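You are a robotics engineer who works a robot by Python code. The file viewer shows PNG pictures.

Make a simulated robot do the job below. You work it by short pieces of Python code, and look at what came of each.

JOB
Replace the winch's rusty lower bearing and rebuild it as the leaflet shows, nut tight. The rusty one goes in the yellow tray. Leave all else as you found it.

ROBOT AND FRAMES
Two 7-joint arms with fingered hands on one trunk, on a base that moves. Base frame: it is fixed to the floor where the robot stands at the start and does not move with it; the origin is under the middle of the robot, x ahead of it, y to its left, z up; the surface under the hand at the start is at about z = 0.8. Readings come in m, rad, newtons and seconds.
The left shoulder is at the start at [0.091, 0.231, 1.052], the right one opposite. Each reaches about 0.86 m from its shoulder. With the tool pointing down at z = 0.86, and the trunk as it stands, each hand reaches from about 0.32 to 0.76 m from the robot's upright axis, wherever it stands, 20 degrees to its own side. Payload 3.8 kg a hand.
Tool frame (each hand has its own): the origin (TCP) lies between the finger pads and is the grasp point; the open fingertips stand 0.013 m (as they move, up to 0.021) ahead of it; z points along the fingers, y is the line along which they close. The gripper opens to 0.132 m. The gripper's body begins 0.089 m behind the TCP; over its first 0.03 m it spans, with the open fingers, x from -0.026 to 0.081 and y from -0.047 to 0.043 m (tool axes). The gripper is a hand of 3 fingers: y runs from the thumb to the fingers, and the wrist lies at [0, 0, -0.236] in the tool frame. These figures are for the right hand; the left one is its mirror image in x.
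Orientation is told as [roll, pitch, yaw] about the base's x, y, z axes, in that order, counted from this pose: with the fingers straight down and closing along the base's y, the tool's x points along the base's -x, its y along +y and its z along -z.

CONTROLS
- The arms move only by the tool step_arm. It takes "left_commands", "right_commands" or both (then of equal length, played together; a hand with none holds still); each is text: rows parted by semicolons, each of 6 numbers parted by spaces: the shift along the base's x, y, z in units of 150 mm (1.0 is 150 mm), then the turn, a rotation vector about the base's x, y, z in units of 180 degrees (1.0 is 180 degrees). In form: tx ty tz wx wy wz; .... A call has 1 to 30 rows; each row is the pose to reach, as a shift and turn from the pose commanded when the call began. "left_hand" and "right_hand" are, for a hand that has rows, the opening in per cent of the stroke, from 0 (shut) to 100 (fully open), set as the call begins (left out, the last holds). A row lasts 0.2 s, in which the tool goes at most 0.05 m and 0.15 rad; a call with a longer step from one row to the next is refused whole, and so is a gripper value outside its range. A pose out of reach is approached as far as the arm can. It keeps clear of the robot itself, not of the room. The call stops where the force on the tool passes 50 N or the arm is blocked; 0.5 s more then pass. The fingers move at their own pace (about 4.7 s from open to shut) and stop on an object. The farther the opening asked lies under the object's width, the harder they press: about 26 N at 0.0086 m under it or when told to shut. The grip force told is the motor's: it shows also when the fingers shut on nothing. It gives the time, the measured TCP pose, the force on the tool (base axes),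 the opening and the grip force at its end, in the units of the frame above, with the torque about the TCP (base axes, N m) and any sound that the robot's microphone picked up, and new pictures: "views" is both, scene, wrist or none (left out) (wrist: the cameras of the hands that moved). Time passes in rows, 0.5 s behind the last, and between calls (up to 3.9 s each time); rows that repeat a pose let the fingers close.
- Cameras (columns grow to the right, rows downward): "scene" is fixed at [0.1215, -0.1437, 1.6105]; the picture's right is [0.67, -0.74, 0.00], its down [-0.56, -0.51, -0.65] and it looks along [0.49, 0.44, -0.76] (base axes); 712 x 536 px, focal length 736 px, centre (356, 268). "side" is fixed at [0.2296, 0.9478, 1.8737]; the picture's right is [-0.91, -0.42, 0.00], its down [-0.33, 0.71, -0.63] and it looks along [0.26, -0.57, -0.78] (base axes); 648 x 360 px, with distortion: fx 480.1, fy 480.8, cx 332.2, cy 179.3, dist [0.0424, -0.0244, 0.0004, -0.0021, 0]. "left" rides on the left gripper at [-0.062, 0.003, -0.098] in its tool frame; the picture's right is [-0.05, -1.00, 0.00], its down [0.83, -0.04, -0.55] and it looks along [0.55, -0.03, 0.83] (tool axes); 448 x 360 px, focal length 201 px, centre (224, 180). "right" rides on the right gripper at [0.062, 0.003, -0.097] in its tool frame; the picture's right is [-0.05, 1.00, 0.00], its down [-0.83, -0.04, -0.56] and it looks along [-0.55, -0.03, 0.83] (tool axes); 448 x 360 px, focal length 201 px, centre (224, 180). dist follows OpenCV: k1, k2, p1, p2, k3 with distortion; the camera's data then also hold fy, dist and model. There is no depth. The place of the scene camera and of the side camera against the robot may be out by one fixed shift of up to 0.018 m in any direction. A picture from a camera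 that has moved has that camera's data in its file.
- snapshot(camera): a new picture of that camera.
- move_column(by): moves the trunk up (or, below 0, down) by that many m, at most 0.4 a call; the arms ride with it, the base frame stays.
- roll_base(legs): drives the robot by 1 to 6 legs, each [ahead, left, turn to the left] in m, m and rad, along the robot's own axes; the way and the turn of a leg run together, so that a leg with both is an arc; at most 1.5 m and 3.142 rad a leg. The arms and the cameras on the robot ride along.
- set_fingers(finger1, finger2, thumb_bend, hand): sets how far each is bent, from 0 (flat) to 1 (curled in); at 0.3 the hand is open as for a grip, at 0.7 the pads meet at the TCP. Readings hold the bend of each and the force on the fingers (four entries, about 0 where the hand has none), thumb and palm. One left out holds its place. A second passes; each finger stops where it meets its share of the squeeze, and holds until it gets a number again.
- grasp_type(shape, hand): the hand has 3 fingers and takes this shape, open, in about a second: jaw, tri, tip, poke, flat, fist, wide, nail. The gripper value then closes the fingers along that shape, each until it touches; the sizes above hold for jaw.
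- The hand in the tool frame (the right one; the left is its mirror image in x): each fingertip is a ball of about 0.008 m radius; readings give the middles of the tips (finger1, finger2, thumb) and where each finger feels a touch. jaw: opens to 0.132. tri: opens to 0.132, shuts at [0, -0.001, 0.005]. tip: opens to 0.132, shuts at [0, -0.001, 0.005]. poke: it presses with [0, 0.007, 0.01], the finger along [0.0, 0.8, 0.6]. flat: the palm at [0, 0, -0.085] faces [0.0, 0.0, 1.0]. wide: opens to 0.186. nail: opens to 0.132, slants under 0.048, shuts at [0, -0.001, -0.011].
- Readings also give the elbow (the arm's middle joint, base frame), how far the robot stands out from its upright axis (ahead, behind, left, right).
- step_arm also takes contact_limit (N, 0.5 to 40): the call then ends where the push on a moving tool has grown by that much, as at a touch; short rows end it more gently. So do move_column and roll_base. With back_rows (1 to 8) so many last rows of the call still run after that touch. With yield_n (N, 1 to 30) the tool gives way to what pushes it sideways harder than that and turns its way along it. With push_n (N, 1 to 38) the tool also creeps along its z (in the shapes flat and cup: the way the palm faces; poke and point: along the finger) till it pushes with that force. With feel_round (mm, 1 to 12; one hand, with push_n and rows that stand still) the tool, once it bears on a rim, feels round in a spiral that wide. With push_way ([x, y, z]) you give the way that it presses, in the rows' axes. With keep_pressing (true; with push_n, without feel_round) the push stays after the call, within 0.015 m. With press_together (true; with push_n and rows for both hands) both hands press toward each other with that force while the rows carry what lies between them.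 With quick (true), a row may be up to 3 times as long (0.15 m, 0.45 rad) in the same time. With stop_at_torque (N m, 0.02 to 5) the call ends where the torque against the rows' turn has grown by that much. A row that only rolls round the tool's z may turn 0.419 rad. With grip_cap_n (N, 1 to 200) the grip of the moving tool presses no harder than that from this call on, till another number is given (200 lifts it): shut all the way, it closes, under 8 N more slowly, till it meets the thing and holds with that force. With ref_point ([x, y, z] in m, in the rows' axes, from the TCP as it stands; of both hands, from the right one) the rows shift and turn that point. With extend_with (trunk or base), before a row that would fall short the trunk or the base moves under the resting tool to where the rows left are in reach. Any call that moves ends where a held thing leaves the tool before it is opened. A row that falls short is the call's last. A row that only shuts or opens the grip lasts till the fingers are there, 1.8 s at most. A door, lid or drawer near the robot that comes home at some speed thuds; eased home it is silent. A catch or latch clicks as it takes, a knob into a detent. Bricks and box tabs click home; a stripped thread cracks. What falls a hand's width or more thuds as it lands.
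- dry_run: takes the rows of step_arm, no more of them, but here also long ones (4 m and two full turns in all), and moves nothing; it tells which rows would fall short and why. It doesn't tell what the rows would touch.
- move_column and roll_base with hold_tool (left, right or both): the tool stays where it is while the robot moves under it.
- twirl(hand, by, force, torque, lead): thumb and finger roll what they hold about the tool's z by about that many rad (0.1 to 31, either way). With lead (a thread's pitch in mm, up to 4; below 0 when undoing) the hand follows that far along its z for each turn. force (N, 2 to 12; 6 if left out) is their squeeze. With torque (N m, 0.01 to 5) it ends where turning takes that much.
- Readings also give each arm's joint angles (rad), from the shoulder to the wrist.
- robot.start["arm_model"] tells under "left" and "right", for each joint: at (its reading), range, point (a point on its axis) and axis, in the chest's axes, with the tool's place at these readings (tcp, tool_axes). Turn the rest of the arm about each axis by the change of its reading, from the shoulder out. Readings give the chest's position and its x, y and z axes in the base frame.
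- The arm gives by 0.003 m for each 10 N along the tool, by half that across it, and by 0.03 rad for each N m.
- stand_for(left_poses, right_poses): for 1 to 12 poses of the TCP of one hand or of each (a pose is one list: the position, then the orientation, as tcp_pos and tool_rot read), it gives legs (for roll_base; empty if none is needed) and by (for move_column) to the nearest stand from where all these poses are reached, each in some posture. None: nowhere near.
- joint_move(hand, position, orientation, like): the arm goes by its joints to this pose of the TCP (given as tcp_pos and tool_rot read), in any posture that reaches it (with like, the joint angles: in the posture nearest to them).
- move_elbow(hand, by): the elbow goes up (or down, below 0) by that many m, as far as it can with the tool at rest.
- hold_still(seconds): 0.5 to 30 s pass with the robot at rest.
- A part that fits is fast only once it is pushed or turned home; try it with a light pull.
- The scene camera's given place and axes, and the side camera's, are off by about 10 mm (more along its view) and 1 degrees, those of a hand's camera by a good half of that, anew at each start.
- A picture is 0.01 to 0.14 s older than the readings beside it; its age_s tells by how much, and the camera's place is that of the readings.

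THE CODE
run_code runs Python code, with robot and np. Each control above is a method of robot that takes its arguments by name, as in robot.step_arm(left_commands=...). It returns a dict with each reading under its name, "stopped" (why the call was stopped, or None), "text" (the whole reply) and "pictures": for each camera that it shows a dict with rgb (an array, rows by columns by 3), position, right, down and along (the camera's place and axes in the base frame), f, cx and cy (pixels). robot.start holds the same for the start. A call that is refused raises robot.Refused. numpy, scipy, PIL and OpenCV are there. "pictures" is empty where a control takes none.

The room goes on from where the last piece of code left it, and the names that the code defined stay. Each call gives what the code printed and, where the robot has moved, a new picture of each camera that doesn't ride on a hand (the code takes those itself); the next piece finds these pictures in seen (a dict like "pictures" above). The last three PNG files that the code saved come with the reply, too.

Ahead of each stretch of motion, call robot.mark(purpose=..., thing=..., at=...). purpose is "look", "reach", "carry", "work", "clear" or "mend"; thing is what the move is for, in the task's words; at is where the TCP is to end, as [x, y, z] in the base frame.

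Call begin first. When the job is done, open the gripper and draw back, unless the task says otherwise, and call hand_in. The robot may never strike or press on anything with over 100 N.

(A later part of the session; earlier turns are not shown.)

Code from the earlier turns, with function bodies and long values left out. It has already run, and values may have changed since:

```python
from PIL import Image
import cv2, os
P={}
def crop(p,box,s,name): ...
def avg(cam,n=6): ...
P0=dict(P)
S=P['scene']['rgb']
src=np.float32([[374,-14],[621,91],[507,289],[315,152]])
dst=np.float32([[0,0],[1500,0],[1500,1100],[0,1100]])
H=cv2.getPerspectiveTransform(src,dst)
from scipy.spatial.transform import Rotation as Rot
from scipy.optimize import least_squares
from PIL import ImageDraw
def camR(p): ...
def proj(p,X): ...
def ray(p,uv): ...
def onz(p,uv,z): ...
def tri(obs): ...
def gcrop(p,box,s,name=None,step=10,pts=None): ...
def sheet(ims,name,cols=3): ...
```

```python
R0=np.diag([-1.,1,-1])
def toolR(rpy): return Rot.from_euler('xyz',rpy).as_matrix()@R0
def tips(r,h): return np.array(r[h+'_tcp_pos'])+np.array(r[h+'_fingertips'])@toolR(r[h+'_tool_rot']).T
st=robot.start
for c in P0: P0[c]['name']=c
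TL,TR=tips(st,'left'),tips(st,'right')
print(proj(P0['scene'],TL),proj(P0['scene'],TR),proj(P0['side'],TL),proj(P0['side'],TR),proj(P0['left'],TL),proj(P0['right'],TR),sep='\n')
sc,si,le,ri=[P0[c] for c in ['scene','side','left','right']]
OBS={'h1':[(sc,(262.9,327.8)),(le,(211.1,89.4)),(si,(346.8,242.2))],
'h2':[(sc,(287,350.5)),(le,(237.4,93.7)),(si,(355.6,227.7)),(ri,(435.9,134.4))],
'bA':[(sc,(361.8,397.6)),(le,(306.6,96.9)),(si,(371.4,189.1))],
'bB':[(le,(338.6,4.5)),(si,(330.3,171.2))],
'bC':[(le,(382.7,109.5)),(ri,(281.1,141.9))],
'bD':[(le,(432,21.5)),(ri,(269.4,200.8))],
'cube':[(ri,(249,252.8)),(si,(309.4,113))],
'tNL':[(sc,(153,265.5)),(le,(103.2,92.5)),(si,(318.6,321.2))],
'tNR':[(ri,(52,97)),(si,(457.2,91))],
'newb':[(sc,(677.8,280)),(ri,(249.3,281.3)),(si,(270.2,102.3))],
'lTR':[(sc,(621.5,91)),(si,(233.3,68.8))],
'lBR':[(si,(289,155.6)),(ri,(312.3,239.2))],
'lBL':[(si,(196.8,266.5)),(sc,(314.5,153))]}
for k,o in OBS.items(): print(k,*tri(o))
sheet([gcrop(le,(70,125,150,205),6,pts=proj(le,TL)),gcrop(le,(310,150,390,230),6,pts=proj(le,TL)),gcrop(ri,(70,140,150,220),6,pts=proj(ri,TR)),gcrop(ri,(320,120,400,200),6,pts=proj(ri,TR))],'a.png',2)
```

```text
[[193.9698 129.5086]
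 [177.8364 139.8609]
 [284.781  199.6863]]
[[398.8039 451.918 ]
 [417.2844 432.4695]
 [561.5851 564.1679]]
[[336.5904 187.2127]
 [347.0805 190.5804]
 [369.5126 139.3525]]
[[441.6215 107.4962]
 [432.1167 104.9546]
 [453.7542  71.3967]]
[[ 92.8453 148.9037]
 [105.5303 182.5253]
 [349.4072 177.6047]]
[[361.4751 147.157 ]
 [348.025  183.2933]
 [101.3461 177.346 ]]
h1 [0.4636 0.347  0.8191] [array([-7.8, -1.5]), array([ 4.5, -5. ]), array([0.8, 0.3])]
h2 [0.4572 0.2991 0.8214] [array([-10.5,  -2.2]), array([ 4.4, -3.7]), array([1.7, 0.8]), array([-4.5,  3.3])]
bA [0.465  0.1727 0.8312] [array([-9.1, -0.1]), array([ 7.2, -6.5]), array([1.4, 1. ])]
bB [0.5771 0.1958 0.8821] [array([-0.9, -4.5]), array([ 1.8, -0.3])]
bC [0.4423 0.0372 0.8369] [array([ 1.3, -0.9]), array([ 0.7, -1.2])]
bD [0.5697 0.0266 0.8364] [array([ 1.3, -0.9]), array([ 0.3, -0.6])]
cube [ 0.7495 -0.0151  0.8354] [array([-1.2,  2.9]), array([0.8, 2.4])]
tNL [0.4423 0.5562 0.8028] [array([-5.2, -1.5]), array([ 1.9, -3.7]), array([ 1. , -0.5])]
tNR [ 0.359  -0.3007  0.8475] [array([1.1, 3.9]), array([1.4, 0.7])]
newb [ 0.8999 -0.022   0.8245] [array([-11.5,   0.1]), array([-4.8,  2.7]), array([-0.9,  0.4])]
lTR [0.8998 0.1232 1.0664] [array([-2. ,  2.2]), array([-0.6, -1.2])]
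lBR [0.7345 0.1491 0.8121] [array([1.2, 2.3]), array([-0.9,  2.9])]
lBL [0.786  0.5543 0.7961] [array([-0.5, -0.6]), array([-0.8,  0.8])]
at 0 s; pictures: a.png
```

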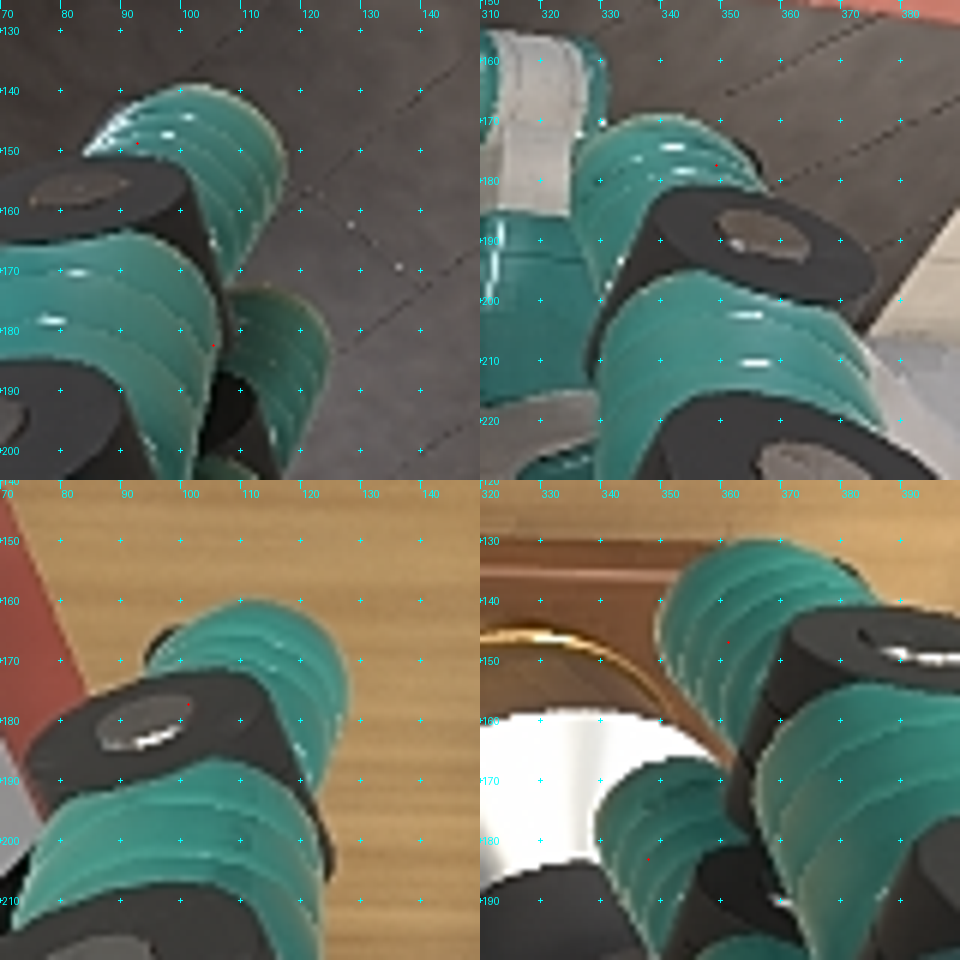

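```python
CAMS=['scene','side','left','right']
CAL={c:np.zeros(6) for c in CAMS}
def cor(p,cal=None):
    v=(cal or CAL)[p['name']]; R=camR(p); q=dict(p)
    q['position']=np.array(p['position'])+R@v[:3]; R2=R@Rot.from_rotvec(v[3:]).as_matrix()
    q['right'],q['down'],q['along']=R2.T; return q
KN=[(sc,TL[0],(208.8,129.3)),(sc,TL[1],(191.7,139.8)),(sc,TL[2],(300,198)),(sc,TR[0],(423.7,454.2)),
(si,TL[0],(336.3,180.8)),(si,TL[1],(347.2,184.3)),(si,TR[1],(430.8,100)),(si,TR[0],(440,102.2))]
def nomtips(r,h):
    t=np.array([[0.012,0.074,0.005],[-0.012,0.074,0.005],[0,-0.0752,0.0042]])
    if h=='left': t[:,0]*=-1
    return np.array(r[h+'_tcp_pos'])+t@toolR(r[h+'_tool_rot']).T
NL,NR=nomtips(st,'left'),nomtips(st,'right')
SPH=[(ri,NR[2],[(103,162),(113,160),(122,163.5),(127,170),(128,176)]),(ri,NR[0],[(349,145),(351,138),(357,132),(366,130),(376,132)]),(ri,NR[1],[(339,177),(341,171),(347,167.3),(354,166),(360,167)]),
(le,NL[0],[(91,142.5),(102,139),(111,142),(117,150),(117.5,154)]),(le,NL[1],[(109,173),(114,172.7),(121,176),(124.5,182)]),(le,NL[2],[(325.3,180),(328,173),(339,169),(349,171.5)])]
def BA(verbose=True):
    global CAL,PT
    keys=list(OBS)
    x0=np.concatenate([CAL[c] for c in CAMS]+[[0.008]]+[tri([(cor(p),uv) for p,uv in OBS[k]])[0] for k in keys])
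    def f(x):
        cal={c:x[6*i:6*i+6] for i,c in enumerate(CAMS)}; rb=x[24]; pt={k:x[25+3*i:28+3*i] for i,k in enumerate(keys)}
        cache={}
        def cc(p):
            if id(p) not in cache: cache[id(p)]=cor(p,cal)
            return cache[id(p)]
        r=[]
        for c in CAMS:
            s=[.014,.014,.02,.017,.017,.017] if c in('scene','side') else [.005,.005,.007,.01,.01,.01]
            r+=list(cal[c]/s)
        for k in keys:
            for p,uv in OBS[k]: r+=list((proj(cc(p),pt[k])[0]-uv)/0.5)
        for p,X,uv in KN: r+=list((proj(cc(p),X)[0]-uv)/1.0)
        for p,X,us in SPH:
            for uv in us:
                o,d=ray(cc(p),uv); r.append((np.linalg.norm(np.cross(X-o,d))-rb)/0.001)
        r.append((rb-.008)/.0005)
        for a,b in [('bA','bB'),('bA','bC'),('bA','bD'),('h1','h2'),('tNL','tNR')]: r.append((pt[a][2]-pt[b][2])/.0007)
        for k,ax,v,s in PRI: r.append((pt[k][ax]-v)/s)
        return np.array(r)
    s=least_squares(f,x0,x_scale=0.01,loss='soft_l1',f_scale=2)
    x=s.x; CAL={c:x[6*i:6*i+6] for i,c in enumerate(CAMS)}; PT={k:x[25+3*i:28+3*i] for i,k in enumerate(keys)}
    sd=np.sqrt(np.diag(np.linalg.inv(s.jac.T@s.jac)))
    if verbose:
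        print('cost',s.cost,'rb',x[24])
        for c in CAMS: print(c,CAL[c])
        for i,k in enumerate(keys): print(k,PT[k],sd[25+3*i:28+3*i],[np.round(proj(cor(p),PT[k])[0]-uv,1).tolist() for p,uv in OBS[k]])
        print([np.round(proj(cor(p),X)[0]-uv,1).tolist() for p,X,uv in KN])
PRI=[]
BA()
print(np.mean([PT[k] for k in ['bA','bB','bC','bD']],0))
```

```text
cost 9.677056969906051 rb 0.008087453074250621
scene [-0.0126  0.0066  0.0136  0.0086 -0.0078  0.0109]
side [-0.0054  0.0182  0.0008  0.0058  0.0065  0.0049]
left [ 0.0007 -0.0012 -0.0089  0.0031 -0.0016 -0.0082]
right [-0.0043  0.0027 -0.0039  0.0017 -0.0035  0.002 ]
h1 [0.4603 0.3569 0.817 ] [0.0016 0.0011 0.002 ] [[-0.1, 0.1], [0.0, -0.0], [-0.2, -0.1]]
h2 [0.4559 0.3072 0.817 ] [0.0016 0.0011 0.0019] [[-0.1, 0.0], [0.1, -0.1], [0.1, 0.0], [0.0, 0.2]]
bA [0.4608 0.1824 0.8321] [0.0015 0.001  0.0018] [[0.1, -0.1], [-0.2, -0.1], [0.4, -0.1]]
bB [0.5896 0.1716 0.8321] [0.0017 0.0012 0.0019] [[-0.0, -0.1], [0.1, 0.0]]
bC [0.4476 0.0332 0.8323] [0.0016 0.0011 0.0018] [[-0.0, -0.2], [-0.0, -0.1]]
bD [0.5786 0.0224 0.832 ] [0.0018 0.0014 0.0019] [[0.0, 0.1], [0.0, 0.2]]
cube [ 0.7478 -0.0178  0.8314] [0.0028 0.0018 0.0032] [[0.0, -0.0], [-0.0, -0.0]]
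tNL [0.439  0.5681 0.8019] [0.0019 0.0018 0.0026] [[0.2, -0.1], [0.0, 0.2], [-0.1, 0.1]]
tNR [ 0.3598 -0.3461  0.8019] [0.0018 0.0037 0.0027] [[-0.0, -0.1], [-0.2, -0.1]]
newb [ 0.8858 -0.0149  0.8276] [0.0032 0.0018 0.0038] [[-0.0, 0.0], [0.0, -0.1], [-0.1, -0.3]]
lTR [0.8846 0.1363 1.0644] [0.0025 0.0014 0.0029] [[0.0, -0.1], [0.1, 0.2]]
lBR [0.7346 0.148  0.8067] [0.0026 0.0017 0.0031] [[0.0, 0.1], [-0.0, 0.1]]
lBL [0.7719 0.5652 0.8042] [0.0028 0.0022 0.0038] [[-0.0, -0.0], [-0.0, 0.0]]
[[-1.0, -0.1], [-0.0, -0.1], [1.6, 0.5], [-0.5, -0.1], [-0.1, 0.1], [-0.5, -0.1], [-0.2, 0.2], [0.1, 0.4]]
[0.5192 0.1024 0.8321]
at 0 s; pictures: none, as the robot has not moved
```

```python
PRI=[('tNL',2,0.8,0.002)]
BA(False)
W=np.mean([PT[k] for k in ['bA','bB','bC','bD']],0); print(W)
def circ(c,r,z,n=60):
    a=np.linspace(0,2*np.pi,n,endpoint=False); return np.stack([c[0]+r*np.cos(a),c[1]+r*np.sin(a),z+0*a],1)
def axisz(p,uv,c):
    o,d=ray(p,uv); t=((np.array(c[:2])-o[:2])@d[:2])/(d[:2]@d[:2]); return o+t*d
print('spindle top',axisz(cor(sc),(458.4,311.9),W))
def fitc(obs,c=None,z=None,z0=0.9):
    def un(x): return (c if c is not None else x[:2]),x[2],(z if z is not None else x[3])
    def f(x):
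        cc,r,zz=un(x); return [np.linalg.norm(onz(cor(p),uv,zz)[:2]-np.array(cc[:2]))-r for p,us in obs for uv in us]
    g=np.mean([onz(cor(p),uv,z if z is not None else z0) for p,us in obs for uv in us],0)
    s=least_squares(f,[g[0],g[1],0.02,z0],x_scale=.01); cc,r,zz=un(s.x); return np.array([cc[0],cc[1],zz,r,np.std(s.fun)])
def cv(pts,box,s): return [(box[0]+x/s,box[1]+y/s) for x,y in pts]
bs,bl,br=(230,280),(180,0),(220,100)
sk=[(sc,cv([(905,338),(850,395),(818,500),(845,610),(920,690),(1010,730)],bs,5)),(le,cv([(1130,55),(1000,85),(880,190),(797,370),(820,490),(930,546)],bl,5)),(ri,cv([(800,375),(700,348),(580,370),(470,445),(410,570),(450,670),(560,709)],br,6))]
print('skirt top',fitc(sk),fitc(sk,W))
wa=[(sc,cv([(965,450),(990,515),(1050,560),(1110,571),(1170,562)],bs,5)),(le,cv([(1100,206),(1020,240),(960,320),(952,390),(1000,447)],bl,5)),(ri,cv([(700,500),(620,520),(560,575),(553,620)],br,6))]
print('waist bottom',fitc(wa),fitc(wa,W))
ct=[(sc,cv([(1125,82),(1000,112),(930,185),(912,255),(950,350),(1050,420),(1160,435),(1270,395),(1340,310),(1335,195),(1250,112)],bs,5)),(le,cv([(1330,157),(1220,230),(1120,350),(1080,460),(1120,545),(1210,579)],bl,5)),(ri,cv([(770,683),(680,725),(615,800),(603,860),(650,925),(750,947)],br,6))]
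print('cap top',fitc(ct,z0=.98),fitc(ct,W,z0=.98))
cb=[(sc,cv([(930,350),(1000,425),(1080,462),(1160,470),(1240,450)],bs,5)),(le,cv([(1300,122),(1180,195),(1080,320),(1040,440),(1055,510)],bl,5)),(ri,cv([(750,628),(660,677),(595,750),(580,810)],br,6))]
print('cap bottom',fitc(cb,W,z0=.98))
db=[(sc,cv([(940,400),(1000,460),(1080,497),(1150,506),(1220,492)],bs,5)),(le,cv([(1240,125),(1120,205),(1040,310),(1006,420),(1020,495)],bl,5)),(ri,cv([(740,590),(660,625),(585,690),(560,770)],br,6))]
print('drum flange bottom',fitc(db,W,z0=.98))
nt=[(sc,cv([(1030,185),(1050,135),(1140,100),(1220,128),(1248,185),(1222,243),(1150,270),(1065,245)],bs,5))]
print('nut top',fitc(nt,W,z0=1))
nb=[(sc,cv([(1045,265),(1085,298),(1140,310),(1195,295),(1230,260)],bs,5)),(le,cv([(1330,280),(1270,335),(1237,410),(1255,462)],bl,5)),(ri,cv([(805,797),(765,820),(738,860)],br,6))]
print('nut bottom',fitc(nb,W,z0=1))
sp=[(sc,cv([(1077,160),(1098,123),(1140,109),(1188,125),(1207,162),(1188,200),(1145,214),(1095,198)],bs,5))]
print('spindle',fitc(sp,W,z0=1))
bo=[(sc,cv([(1060,300),(1100,324),(1145,331),(1200,312)],bs,5)),(le,cv([(1330,255),(1250,315),(1207,410),(1230,465)],bl,5)),(ri,cv([(800,768),(750,790),(720,840)],br,6))]
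print('boss bottom',fitc(bo,W,z0=1))
rb=[(sc,cv([(812,510),(800,590),(825,690),(880,765),(930,805)],bs,5)),(le,cv([(1000,62),(920,88),(830,162),(760,270),(733,390),(765,480)],bl,5)),(ri,cv([(740,305),(640,274),(520,296),(420,370),(368,480),(390,570)],br,6))]
print('brass rim',fitc(rb,z0=.85),fitc(rb,W,z0=.85))
nbr=[(sc,cv([(180,170),(205,125),(265,110),(335,135),(370,190),(350,235),(290,252),(215,225)],(632,250),6))]
print('new bearing',fitc(nbr,z=PT['newb'][2]),PT['newb'])
for n,uv in dict(t1=(313,238),t2=(369,201),t3=(444,255),t4=(386,298)).items(): print(n,onz(cor(sc),uv,.825))
print(st['arm_model'])
```

```text
[0.5193 0.1023 0.8316]
spindle top [0.5192 0.1026 1.01  ]
skirt top [0.5188 0.102  0.8832 0.0621 0.0006] [0.5193 0.1023 0.8826 0.0621 0.0007]
waist bottom [0.519  0.1025 0.9024 0.0294 0.0005] [0.5193 0.1023 0.9023 0.0295 0.0006]
cap top [0.5173 0.101  0.9813 0.0448 0.0012] [0.5193 0.1023 0.9798 0.0447 0.0018]
cap bottom [0.5193 0.1023 0.9641 0.0438 0.0006]
drum flange bottom [0.5193 0.1023 0.953  0.0447 0.0005]
nut top [0.5193 0.1023 1.0022 0.0219 0.0005]
nut bottom [0.5193 0.1023 0.9882 0.021  0.0004]
spindle [0.5193 0.1023 1.0094 0.0132 0.0004]
boss bottom [0.5193 0.1023 0.9819 0.0218 0.0005]
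brass rim [0.5183 0.1018 0.8446 0.065  0.0007] [0.5193 0.1023 0.8431 0.0649 0.0009]
new bearing [ 0.8869 -0.0154  0.8268  0.0211  0.0006] [ 0.8867 -0.0152  0.8268]
t1 [0.6162 0.4154 0.825 ]
t2 [0.728  0.4056 0.825 ]
t3 [0.7148 0.2527 0.825 ]
t4 [0.601  0.2635 0.825 ]
{'left': {'at': [2.87089, 1.52018, -1.72945, 1.54113, -1.04615, 2.00992, -0.91385], 'range': [[-1.15192, 2.96706], [-0.40143, 2.56563], [-2.56563, 2.56563], [0.03491, 2.51327], [-2.86234, 2.86234], [-2.00713, 2.00713], [-3.00197, 3.00197]], 'point': [[0.02, 0.1739, 0.0], [0.0255, 0.2311, 0.0383], [0.0343, 0.3084, 0.0957], [0.0669, 0.4718, 0.2508], [0.1077, 0.4434, 0.3373], [0.1892, 0.3317, 0.485], [0.2171, 0.3317, 0.4376]], 'axis': [[0.0, -0.9553, -0.2955], [-0.9636, -0.079, 0.2555], [-0.0919, -0.7994, -0.5937], [0.9117, 0.1722, -0.3729], [-0.4029, 0.5517, -0.7303], [0.5259, 0.7926, 0.3086], [-0.5067, 0.0006, 0.8621]], 'slides': [False, False, False, False, False, False, False], 'tcp': [0.3089, 0.3316, 0.2813], 'tool_axes': [[-0.8621, -0.0011, -0.5067], [-0.0007, 1.0, -0.0011], [0.5067, -0.0006, -0.8621]]}, 'right': {'at': [2.30802, 0.85905, -0.83497, 1.90014, 2.08916, -2.0101, 0.18029], 'range': [[-1.15192, 2.96706], [-0.40143, 2.56563], [-2.56563, 2.56563], [0.03491, 2.51327], [-2.86234, 2.86234], [-2.00713, 2.00713], [-3.00197, 3.00197]], 'point': [[0.02, -0.1739, 0.0], [0.0351, -0.2328, 0.0326], [0.0958, -0.2655, 0.1004], [0.2327, -0.3175, 0.2746], [0.215, -0.2342, 0.3266], [0.1433, -0.0541, 0.3844], [0.1711, -0.054, 0.337]], 'axis': [[0.0, -0.9553, 0.2955], [0.6722, -0.2188, -0.7073], [0.6277, -0.3382, 0.7011], [-0.7618, -0.4521, 0.4639], [-0.3545, 0.8904, 0.2856], [0.8484, 0.1778, 0.4986], [0.5066, 0.0007, -0.8622]], 'slides': [False, False, False, False, False, False, False], 'tcp': [0.263, -0.0539, 0.1807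], 'tool_axes': [[-0.8622, 0.0015, -0.5066], [0.0009, 1.0, 0.0013], [0.5066, 0.0007, -0.8622]]}}
at 0 s; pictures: none, as the robot has not moved
```

```python
def show(r): print(r['text'] if isinstance(r,dict) and 'text' in r else r)
for name,kw in dict(
 a=dict(right_poses=[[.519,.102,1.16,0,0,0],[.519,.102,.9,0,0,0],[.5,-.2,.81,0,0,0]]),
 b=dict(right_poses=[[.887,-.015,.82,0,0,0]]),
 c=dict(right_poses=[[.519,.102,1.16,0,0,0],[.519,.102,.9,0,0,0],[.55,-.2,.81,0,0,0],[.887,-.015,.82,0,0,0]]),
 d=dict(right_poses=[[.519,.102,1.06,0,0,0],[.519,.102,.9,0,0,0],[.55,-.2,.81,0,0,0],[.887,-.015,.82,0,0,0],[.887,-.015,.9,0,0,0]]),
 e=dict(right_poses=[[.519,.102,1.06,0,0,0],[.65,.31,.83,0,0,0]]),
 f=dict(left_poses=[[.519,.102,1.06,0,0,0],[.519,.102,.9,0,0,0],[.65,.33,.83,0,0,0]]),
 g=dict(right_poses=[[.519,.102,1.06,0,0,0]]),
 ).items():
    print(name); show(robot.stand_for(**kw))
help(robot.step_arm)
```

```text
a
legs: [[0.15, 0.15, 0.0]]
by: 0.0
b
legs: [[0.225, 0.15, 0.0], [0.0, 0.0, 0.524]]
by: 0.0
c
legs: [[0.15, 0.075, 0.0], [0.0, 0.0, 0.524]]
by: 0.0
d
legs: [[0.15, 0.0, 0.0], [0.0, 0.0, 1.047]]
by: -0.1
e
legs: [[0.225, 0.225, 0.0]]
by: 0.0
f
legs: [[0.075, 0.0, 0.0]]
by: 0.0
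g
legs: [[0.075, 0.075, 0.0]]
by: 0.0
Help on function call in module __main__:

call(**given)
at 0 s; pictures: scene, side
```

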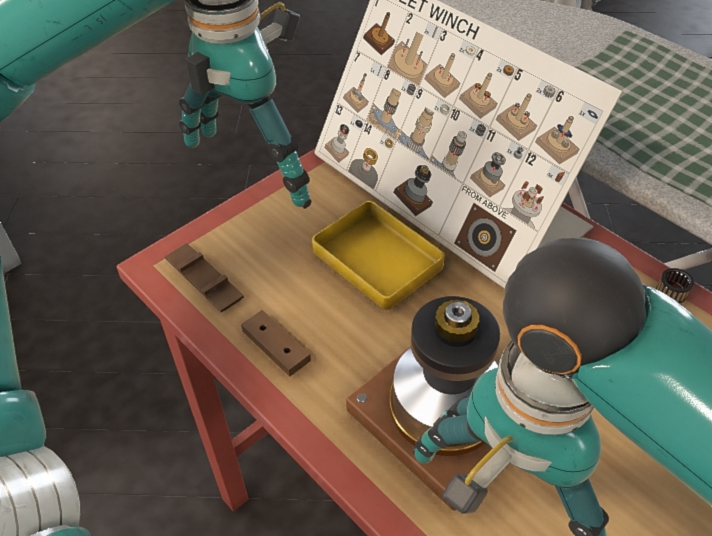

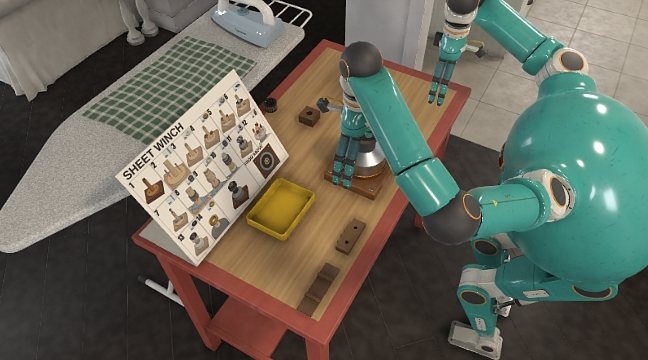

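```python
AM=st['arm_model']
def fk(h,q,allp=False):
    m=AM[h]; R=np.eye(3); t=np.zeros(3); pts=[]
    for i in range(7):
        a=np.array(m['axis'][i]); a/=np.linalg.norm(a); p=np.array(m['point'][i]); pts.append(R@p+t)
        th=q[i]-m['at'][i]; K=np.array([[0,-a[2],a[1]],[a[2],0,-a[0]],[-a[1],a[0],0]]); Ri=np.eye(3)+np.sin(th)*K+(1-np.cos(th))*K@K
        t=t+R@(p-Ri@p); R=R@Ri
    out=(R@np.array(m['tcp'])+t, R@np.array(m['tool_axes']).T)
    return out+(np.array(pts),) if allp else out
def chest(r): return np.array(r['chest position']),np.array(r['chest axes']).T
cp,cR=chest(st)
p,R,pts=fk('right',st['right_joint angles'],True); print(cp+cR@p,cR@R,cp+pts@cR.T)
def ik(h,pos,Rt,ch,q0):
    cp,cR=ch; pt=cR.T@(np.array(pos)-cp); Rl=cR.T@Rt; rg=np.array(AM[h]['range']); q0=np.clip(q0,rg[:,0]+1e-3,rg[:,1]-1e-3)
    def f(q):
        p,R=fk(h,q); m=np.maximum(0,0.25-np.minimum(q-rg[:,0],rg[:,1]-q))
        return np.concatenate([(p-pt)*100,Rot.from_matrix(Rl.T@R).as_rotvec()*30,0.02*(q-q0),0.3*m])
    s=least_squares(f,q0,bounds=(rg[:,0],rg[:,1])); return s.x,np.linalg.norm(s.fun[:6])/100
def stance(x,y,a):
    Rz=Rot.from_euler('z',a).as_matrix(); return Rz@cp+[x,y,0],Rz@cR
for sx in [(0.1,0.05,0.52),(0.1,0.0,0.7),(0.08,0.05,0.7)]:
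    ch=stance(*sx); q=np.array(st['right_joint angles']); print(sx)
    for pos in [(.519,.102,1.05),(.519,.102,1.15),(.519,.102,.9),(.65,.31,.83),(.65,.31,1.04),(.887,-.015,.92),(.887,-.015,.82),(.6,-.2,.92),(.6,-.2,1.1),(.5,-.1,.81),(.72,-.2,.81)]:
        q,e=ik('right',pos,toolR([0,0,0.3]),ch,q); pts=fk('right',q,True)[2]
        print('  ',pos,np.round(q,2),round(e,4),np.round(ch[0]+ch[1]@pts[3],2))
print('foot',onz(cor(si),(455,340),0.02),onz(cor(si),(495,350),0.02))
print('knee',tri([(cor(si),(465,290)),(cor(le),(273,160))]))
crop(si,(380,0,648,360),3.5,'a.png')
crop(si,(0,150,400,360),3.5,'b.png')
```

```text
[ 0.3688 -0.0538  1.0549] [[-1.      0.0005  0.0003]
 [ 0.0005  1.      0.0002]
 [-0.0003  0.0001 -1.    ]] [[ 0.0678 -0.1736  1.0223]
 [ 0.0974 -0.2325  1.0427]
 [ 0.1841 -0.2652  1.0704]
 [ 0.3904 -0.3173  1.1511]
 [ 0.4014 -0.234   1.2049]
 [ 0.3688 -0.0539  1.2911]
 [ 0.3687 -0.0539  1.2362]]
(0.1, 0.05, 0.52)
   (0.519, 0.102, 1.05) [ 2.64  1.34 -1.39  2.    2.23 -1.77 -0.05] 0.0 [ 0.57 -0.18  1.21]
   (0.519, 0.102, 1.15) [ 2.83  1.25 -1.41  1.71  2.33 -1.98 -0.13] 0.0 [ 0.54 -0.16  1.25]
   (0.519, 0.102, 0.9) [ 2.43  1.37 -1.58  2.28  1.95 -1.43  0.02] 0.0 [ 0.59 -0.19  1.17]
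   (0.65, 0.31, 0.83) [ 2.25  0.71 -1.63  1.22  1.86 -1.42 -0.4 ] 0.0 [0.59 0.02 1.1 ]
   (0.65, 0.31, 1.04) [ 2.6   0.64 -1.68  0.85  2.11 -1.76 -0.6 ] 0.0 [0.54 0.04 1.21]
   (0.887, -0.015, 0.92) [ 2.28  1.17 -1.8   0.68  1.98 -1.63 -1.39] 0.0 [ 0.61 -0.13  1.13]
   (0.887, -0.015, 0.82) [ 2.11  1.2  -1.81  0.81  2.   -1.42 -1.34] 0.0 [ 0.62 -0.14  1.09]
   (0.6, -0.2, 0.92) [ 2.28  2.34 -1.51  2.2   1.89 -1.72 -0.99] 0.0 [ 0.39 -0.41  1.1 ]
   (0.6, -0.2, 1.1) [ 1.35  2.43 -0.46  1.75  2.31 -1.89 -1.19] 0.0 [ 0.37 -0.36  1.22]
   (0.5, -0.1, 0.81) [ 0.55  2.57 -0.42  2.51  2.14 -0.68 -0.78] 0.0274 [ 0.43 -0.26  1.28]
   (0.72, -0.2, 0.81) [ 0.48  2.22 -0.47  1.76  2.17 -1.01 -1.33] 0.0 [ 0.48 -0.31  1.19]
(0.1, 0.0, 0.7)
   (0.519, 0.102, 1.05) [ 2.7   1.43 -1.47  2.03  2.24 -1.77  0.05] 0.0 [ 0.6  -0.18  1.21]
   (0.519, 0.102, 1.15) [ 2.83  1.33 -1.41  1.73  2.32 -2.01  0.01] 0.0 [ 0.58 -0.15  1.24]
   (0.519, 0.102, 0.9) [ 2.44  1.47 -1.61  2.31  1.94 -1.44  0.13] 0.0 [ 0.62 -0.18  1.16]
   (0.65, 0.31, 0.83) [ 2.23  0.85 -1.66  1.26  1.87 -1.41 -0.33] 0.0 [0.61 0.02 1.11]
   (0.65, 0.31, 1.04) [ 2.59  0.78 -1.72  0.9   2.1  -1.76 -0.52] 0.0 [0.56 0.03 1.21]
   (0.887, -0.015, 0.92) [ 2.32  1.43 -1.86  0.91  1.95 -1.6  -1.25] 0.0 [ 0.63 -0.17  1.14]
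   (0.887, -0.015, 0.82) [ 2.14  1.43 -1.88  1.01  2.   -1.37 -1.22] 0.0 [ 0.64 -0.17  1.1 ]
   (0.6, -0.2, 0.92) [ 2.28  2.54 -1.48  2.29  1.9  -1.77 -0.9 ] 0.0 [ 0.41 -0.42  1.09]
   (0.6, -0.2, 1.1) [ 1.62  2.52 -0.64  1.86  2.31 -1.97 -1.04] 0.0 [ 0.4  -0.38  1.2 ]
   (0.5, -0.1, 0.81) [ 0.63  2.57 -0.55  2.51  2.19 -0.71 -0.72] 0.0484 [ 0.47 -0.26  1.27]
   (0.72, -0.2, 0.81) [ 0.9   2.32 -1.    1.91  2.17 -0.93 -1.28] 0.0 [ 0.5  -0.32  1.21]
(0.08, 0.05, 0.7)
   (0.519, 0.102, 1.05) [ 2.73  1.6  -1.5   2.09  2.24 -1.83 -0.04] 0.0 [ 0.57 -0.18  1.19]
   (0.519, 0.102, 1.15) [ 2.97  1.48 -1.58  1.81  2.34 -2.01 -0.09] 0.0057 [ 0.55 -0.16  1.24]
   (0.519, 0.102, 0.9) [ 2.72  1.65 -1.94  2.37  1.95 -1.41 -0.02] 0.0 [ 0.57 -0.19  1.17]
   (0.65, 0.31, 0.83) [ 2.35  0.99 -1.88  1.41  1.98 -1.28 -0.38] 0.0 [0.6  0.02 1.14]
   (0.65, 0.31, 1.04) [ 2.63  0.95 -1.79  1.09  2.12 -1.72 -0.52] 0.0 [0.56 0.03 1.22]
   (0.887, -0.015, 0.92) [ 2.32  1.45 -1.92  0.78  1.99 -1.6  -1.41] 0.0 [ 0.61 -0.12  1.13]
   (0.887, -0.015, 0.82) [ 2.12  1.46 -1.94  0.9   2.06 -1.37 -1.37] 0.0 [ 0.62 -0.13  1.1 ]
   (0.6, -0.2, 0.92) [ 2.4   2.57 -1.57  2.14  1.81 -1.89 -1.07] 0.0091 [ 0.39 -0.38  1.06]
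   (0.6, -0.2, 1.1) [ 1.64  2.57 -0.76  1.74  2.23 -1.98 -1.25] 0.0 [ 0.37 -0.34  1.2 ]
   (0.5, -0.1, 0.81) [ 0.99  2.57 -1.03  2.51  2.07 -0.78 -0.91] 0.0376 [ 0.42 -0.27  1.26]
   (0.72, -0.2, 0.81) [ 1.04  2.3  -1.18  1.78  2.19 -0.98 -1.45] 0.0 [ 0.48 -0.28  1.2 ]
foot [0.0798 0.1267 0.02  ] [-0.069   0.1006  0.02  ]
knee (array([0.1151, 0.1001, 0.3895]), [array([ 3.7, -3.2]), array([-2.6, -2.4])])
at 0 s; pictures: a.png, b.png
```

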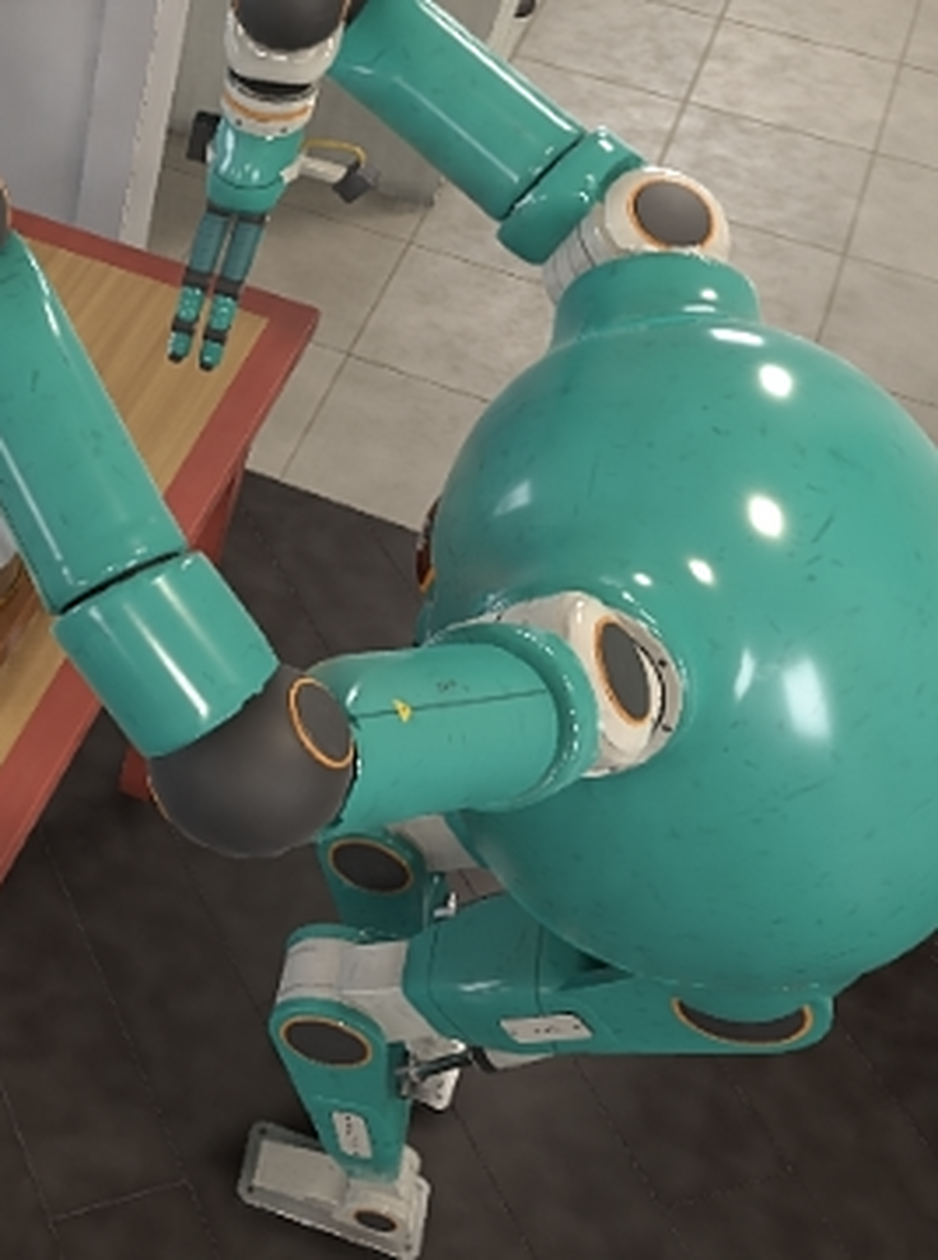

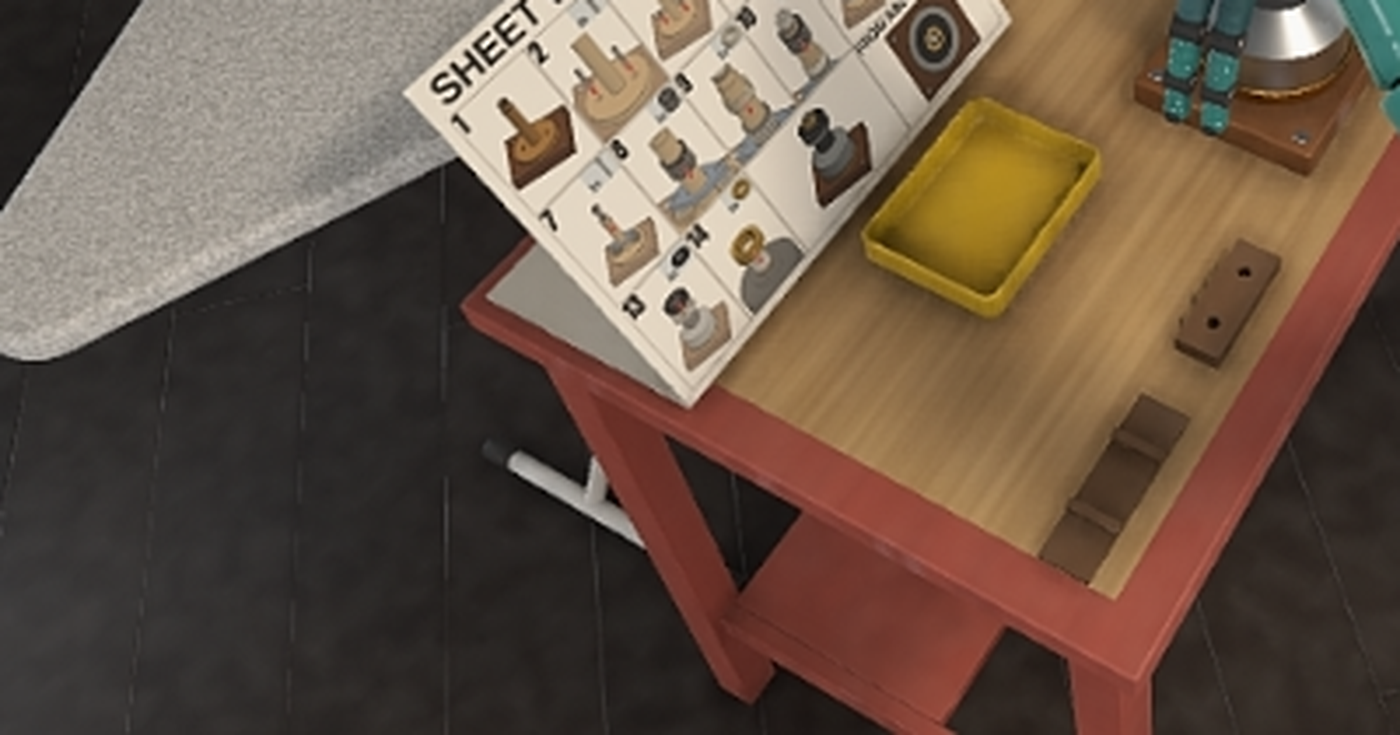

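```python
us=cv([(430,560),(470,440),(560,360),(700,321),(850,360),(930,430),(500,860),(600,950),(740,995)],(380,0),3.5)
def f(x):
    X=np.array([x[0],0,x[1]]); return [np.linalg.norm(np.cross(X-ray(cor(si),uv)[0],ray(cor(si),uv)[1]))-x[2] for uv in us]
sx=least_squares(f,[0,1,.2]).x; print('body sphere',sx)
front=0.11+sx[0]+np.sqrt(max(0,sx[2]**2-(sx[1]-0.8)**2)); print('front at table height after move',front)
if front<0.335:
    robot.mark(purpose='reach',thing='winch nut',at=[0.519,0.102,1.04])
    r=robot.roll_base(legs=[[0.12,0.02,0.5]]); print(r['text'])
    print({k:v for k,v in r['pictures']['scene'].items() if k!='rgb'})
    def snap(c,n=4):
        p=avg(c,n); p['name']=c; return p
    r1=snap('right'); l1=snap('left'); gcrop(r1,(0,0,448,360),3,'a.png',20); gcrop(l1,(0,0,448,360),2,'b.png',20)
```

```text
body sphere [-0.0438  0.8936  0.2257]
front at table height after move 0.2715391520522229
time: 1.9
left_tcp_pos: [0.3512, 0.5627, 1.1182]
left_tool_rot: [-0.002, -0.001, 0.512]
left_contact_force: [0.1, 0.2, -0.5]
left_moment: [0.03, -0.05, -0.03]
left_width: 0.1319
left_grip_force: 0.0
left_shape: jaw
left_bend: [0.3, 0.3, 0.3]
left_finger forces: [0.0, 0.0, 0.0, 0.1, 0.1, 0.0]
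left_fingertips: [[-0.0115, 0.0741, 0.005], [0.0111, 0.0732, 0.0049], [-0.0005, -0.0758, 0.0044]]
left_joint angles: [2.871, 1.52, -1.73, 1.541, -1.045, 2.009, -0.915]
left_elbow: [0.0865, 0.5769, 1.214]
right_tcp_pos: [0.4595, 0.1821, 1.0551]
right_tool_rot: [0.0, 0.0, 0.508]
right_contact_force: [0.4, 0.5, 0.3]
right_moment: [0.01, 0.0, 0.0]
right_width: 0.1319
right_grip_force: 0.1
right_shape: jaw
right_bend: [0.3, 0.3, 0.3]
right_finger forces: [0.0, 0.0, 0.1, 0.0, 0.0, 0.1]
right_fingertips: [[0.012, 0.0737, 0.0049], [-0.0125, 0.0739, 0.0056], [0.0002, -0.0751, 0.0042]]
right_joint angles: [2.309, 0.859, -0.836, 1.901, 2.089, -2.011, 0.18]
right_elbow: [0.6082, -0.0334, 1.1505]
trunk travel left (down, up): [-0.332, 0.149]
robot x, y, heading: [0.1119, 0.0474, 0.508]
stands out: [0.545, 0.282, 0.544, 0.386]
chest position: [0.155, 0.0727, 1.0324]
chest axes: [[0.7527, 0.4211, -0.506], [-0.4881, 0.8728, 0.0003], [0.4418, 0.2468, 0.8625]]
{'position': array([ 0.1215, -0.1437,  1.6105]), 'right': array([ 0.6711, -0.7414,  0.    ]), 'down': array([-0.5603, -0.5072, -0.6548]), 'along': array([ 0.4855,  0.4394, -0.7558]), 'f': 736.3, 'cx': 356.0, 'cy': 268.0, 'age_s': 0.083}
at 2 s; pictures: scene, side, a.png, b.png
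```

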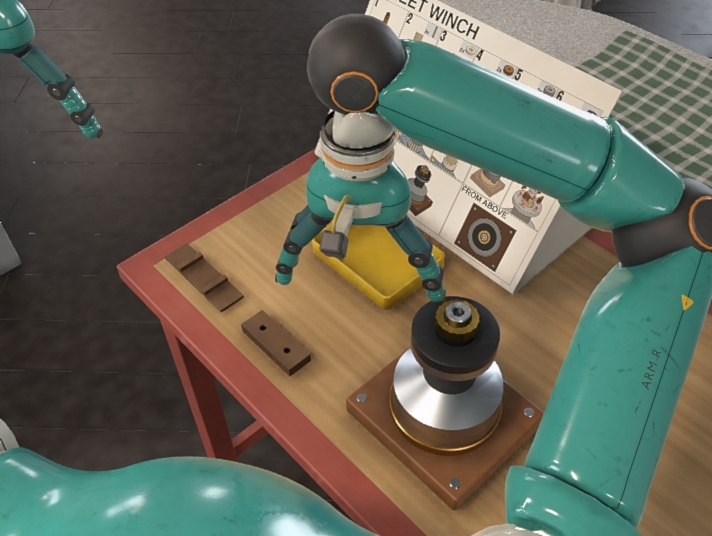

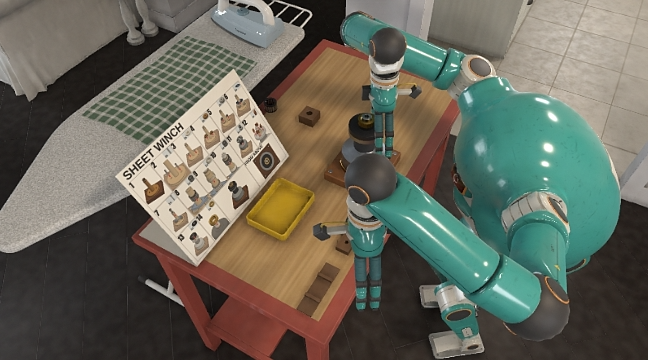

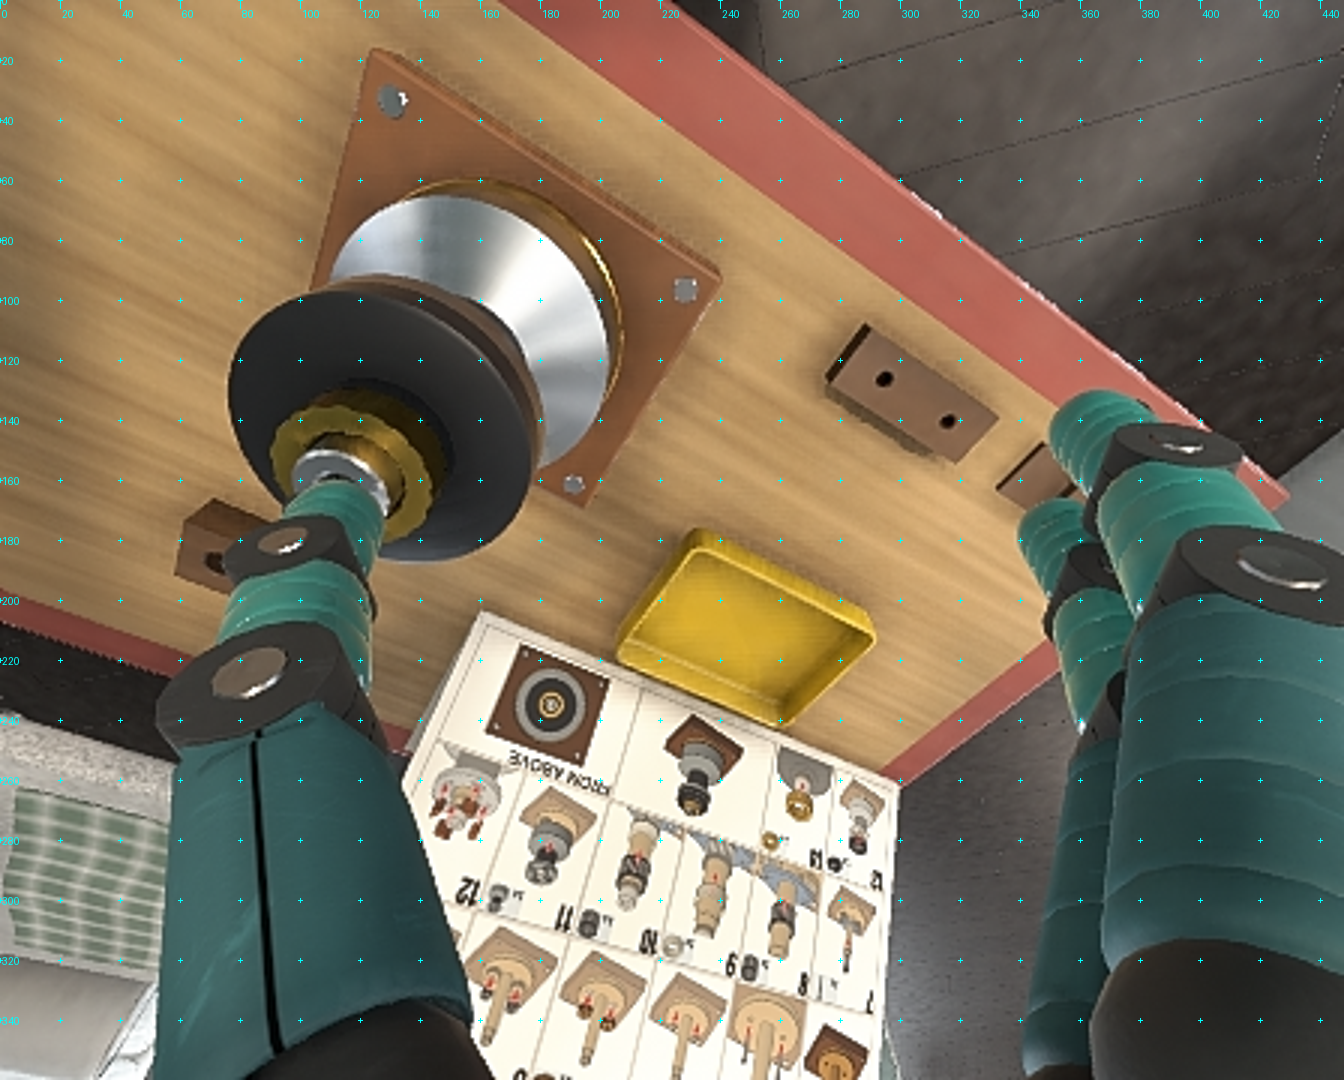

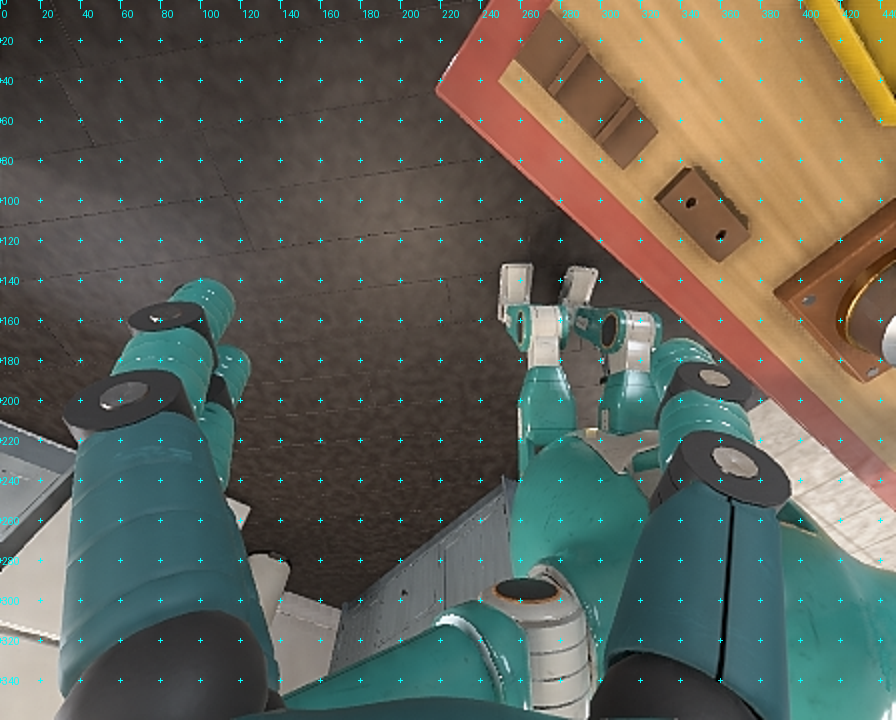

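```python
s1=snap('scene')
def pcrop(p,uv,h=10,s=16):
    u,v=int(uv[0]),int(uv[1]); return gcrop(p,(u-h,v-h,u+h,v+h),s,None,5,[uv])
new={'bC':[(r1,(130.8,33.8)),(s1,(455.3,484.3))],'bA':[(r1,(228.6,96.9)),(l1,(404.3,149.8))],'bB':[(r1,(191.3,161.5))],'bD':[(s1,(528.5,412.2))],'h2':[(r1,(294.9,126.4)),(l1,(360.6,117.4))],'h1':[(r1,(316,140.5)),(l1,(345.6,101.4))],'lBR':[(r1,(160.3,204)),(s1,(513.3,293))]}
sheet([pcrop(p,uv) for k in new for p,uv in new[k]],'a.png',4)
for k in new:
    for p,uv in new[k]: print(k,p['name'],proj(cor(p),PT[k])[0]-uv)
    OBS[k]+=new[k]
BA()
W=np.mean([PT[k] for k in ['bA','bB','bC','bD']],0); print(W)
gcrop(r1,(65,80,195,195),10,'b.png',10)
```

```text
bC right [-0.7176  0.2033]
bC scene [ 0.06   -0.9502]
bA right [-1.1245 -0.333 ]
bA left [-0.5752 -0.1567]
bB right [-0.5414 -0.3354]
bD scene [ 1.3606 -1.3806]
h2 right [-1.381  -0.6997]
h2 left [-0.9246 -0.1034]
h1 right [-1.3242 -0.7021]
h1 left [-0.6075 -0.1343]
lBR right [-0.4974 -1.2819]
lBR scene [-1.0376  0.0525]
cost 19.24222276115047 rb 0.008303259316814757
scene [-0.0094  0.0066  0.0137  0.0085 -0.0126  0.0113]
side [-0.0062  0.014  -0.0032  0.0013  0.0069  0.0018]
left [ 0.0015 -0.0018 -0.0085  0.0004 -0.0062 -0.0109]
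right [-0.005   0.0028 -0.0035  0.0055 -0.0005  0.0018]
h1 [0.4591 0.3584 0.8172] [0.001  0.0008 0.0013] [[-0.3, -0.0], [-0.1, 0.2], [-0.2, -0.2], [-0.5, -0.1], [-0.1, -0.2]]
h2 [0.4549 0.3085 0.817 ] [0.001  0.0008 0.0013] [[-0.2, -0.0], [0.1, 0.1], [0.1, -0.1], [0.3, 0.4], [-0.7, -0.2], [-0.3, -0.1]]
bA [0.4601 0.1837 0.8309] [0.0009 0.0007 0.0012] [[-0.2, 0.3], [-0.2, -0.2], [0.4, -0.0], [-0.3, 0.1], [-0.1, -0.4]]
bB [0.5888 0.173  0.8309] [0.0012 0.0009 0.0014] [[0.0, -0.2], [0.3, 0.1], [0.1, -0.1]]
bC [0.4467 0.0339 0.8308] [0.001  0.0008 0.0012] [[0.5, -0.0], [0.0, -0.3], [0.1, 0.1], [-0.1, 0.0]]
bD [0.577  0.0239 0.8304] [0.0013 0.001  0.0013] [[0.1, 0.6], [0.4, -0.2], [0.5, -0.5]]
cube [ 0.7484 -0.0168  0.8286] [0.0025 0.0016 0.0024] [[-0.0, 0.0], [0.0, 0.0]]
tNL [0.4377 0.5704 0.8012] [0.0013 0.0013 0.0015] [[0.2, 0.1], [0.0, 0.3], [-0.2, 0.2]]
tNR [ 0.3593 -0.3453  0.8012] [0.0014 0.0025 0.0017] [[0.0, -0.1], [-0.1, -0.1]]
newb [ 0.8865 -0.0128  0.8248] [0.0027 0.0016 0.0026] [[0.0, 0.1], [0.3, 0.0], [-0.1, -0.2]]
lTR [0.8856 0.138  1.0626] [0.0021 0.0013 0.002 ] [[0.1, -0.1], [0.2, 0.3]]
lBR [0.7359 0.1496 0.8043] [0.002  0.0012 0.002 ] [[-0.3, -0.0], [-0.1, 0.4], [-0.3, -0.5], [-0.3, -0.1]]
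lBL [0.7712 0.5682 0.8031] [0.0022 0.0018 0.0024] [[0.0, 0.0], [0.0, -0.0]]
[[-0.4, 0.1], [0.5, 0.2], [1.8, 0.5], [-0.7, 0.0], [0.0, 0.0], [-0.4, -0.2], [-0.1, 0.1], [0.2, 0.4]]
[0.5182 0.1036 0.8308]
at 2 s; pictures: a.png, b.png
```

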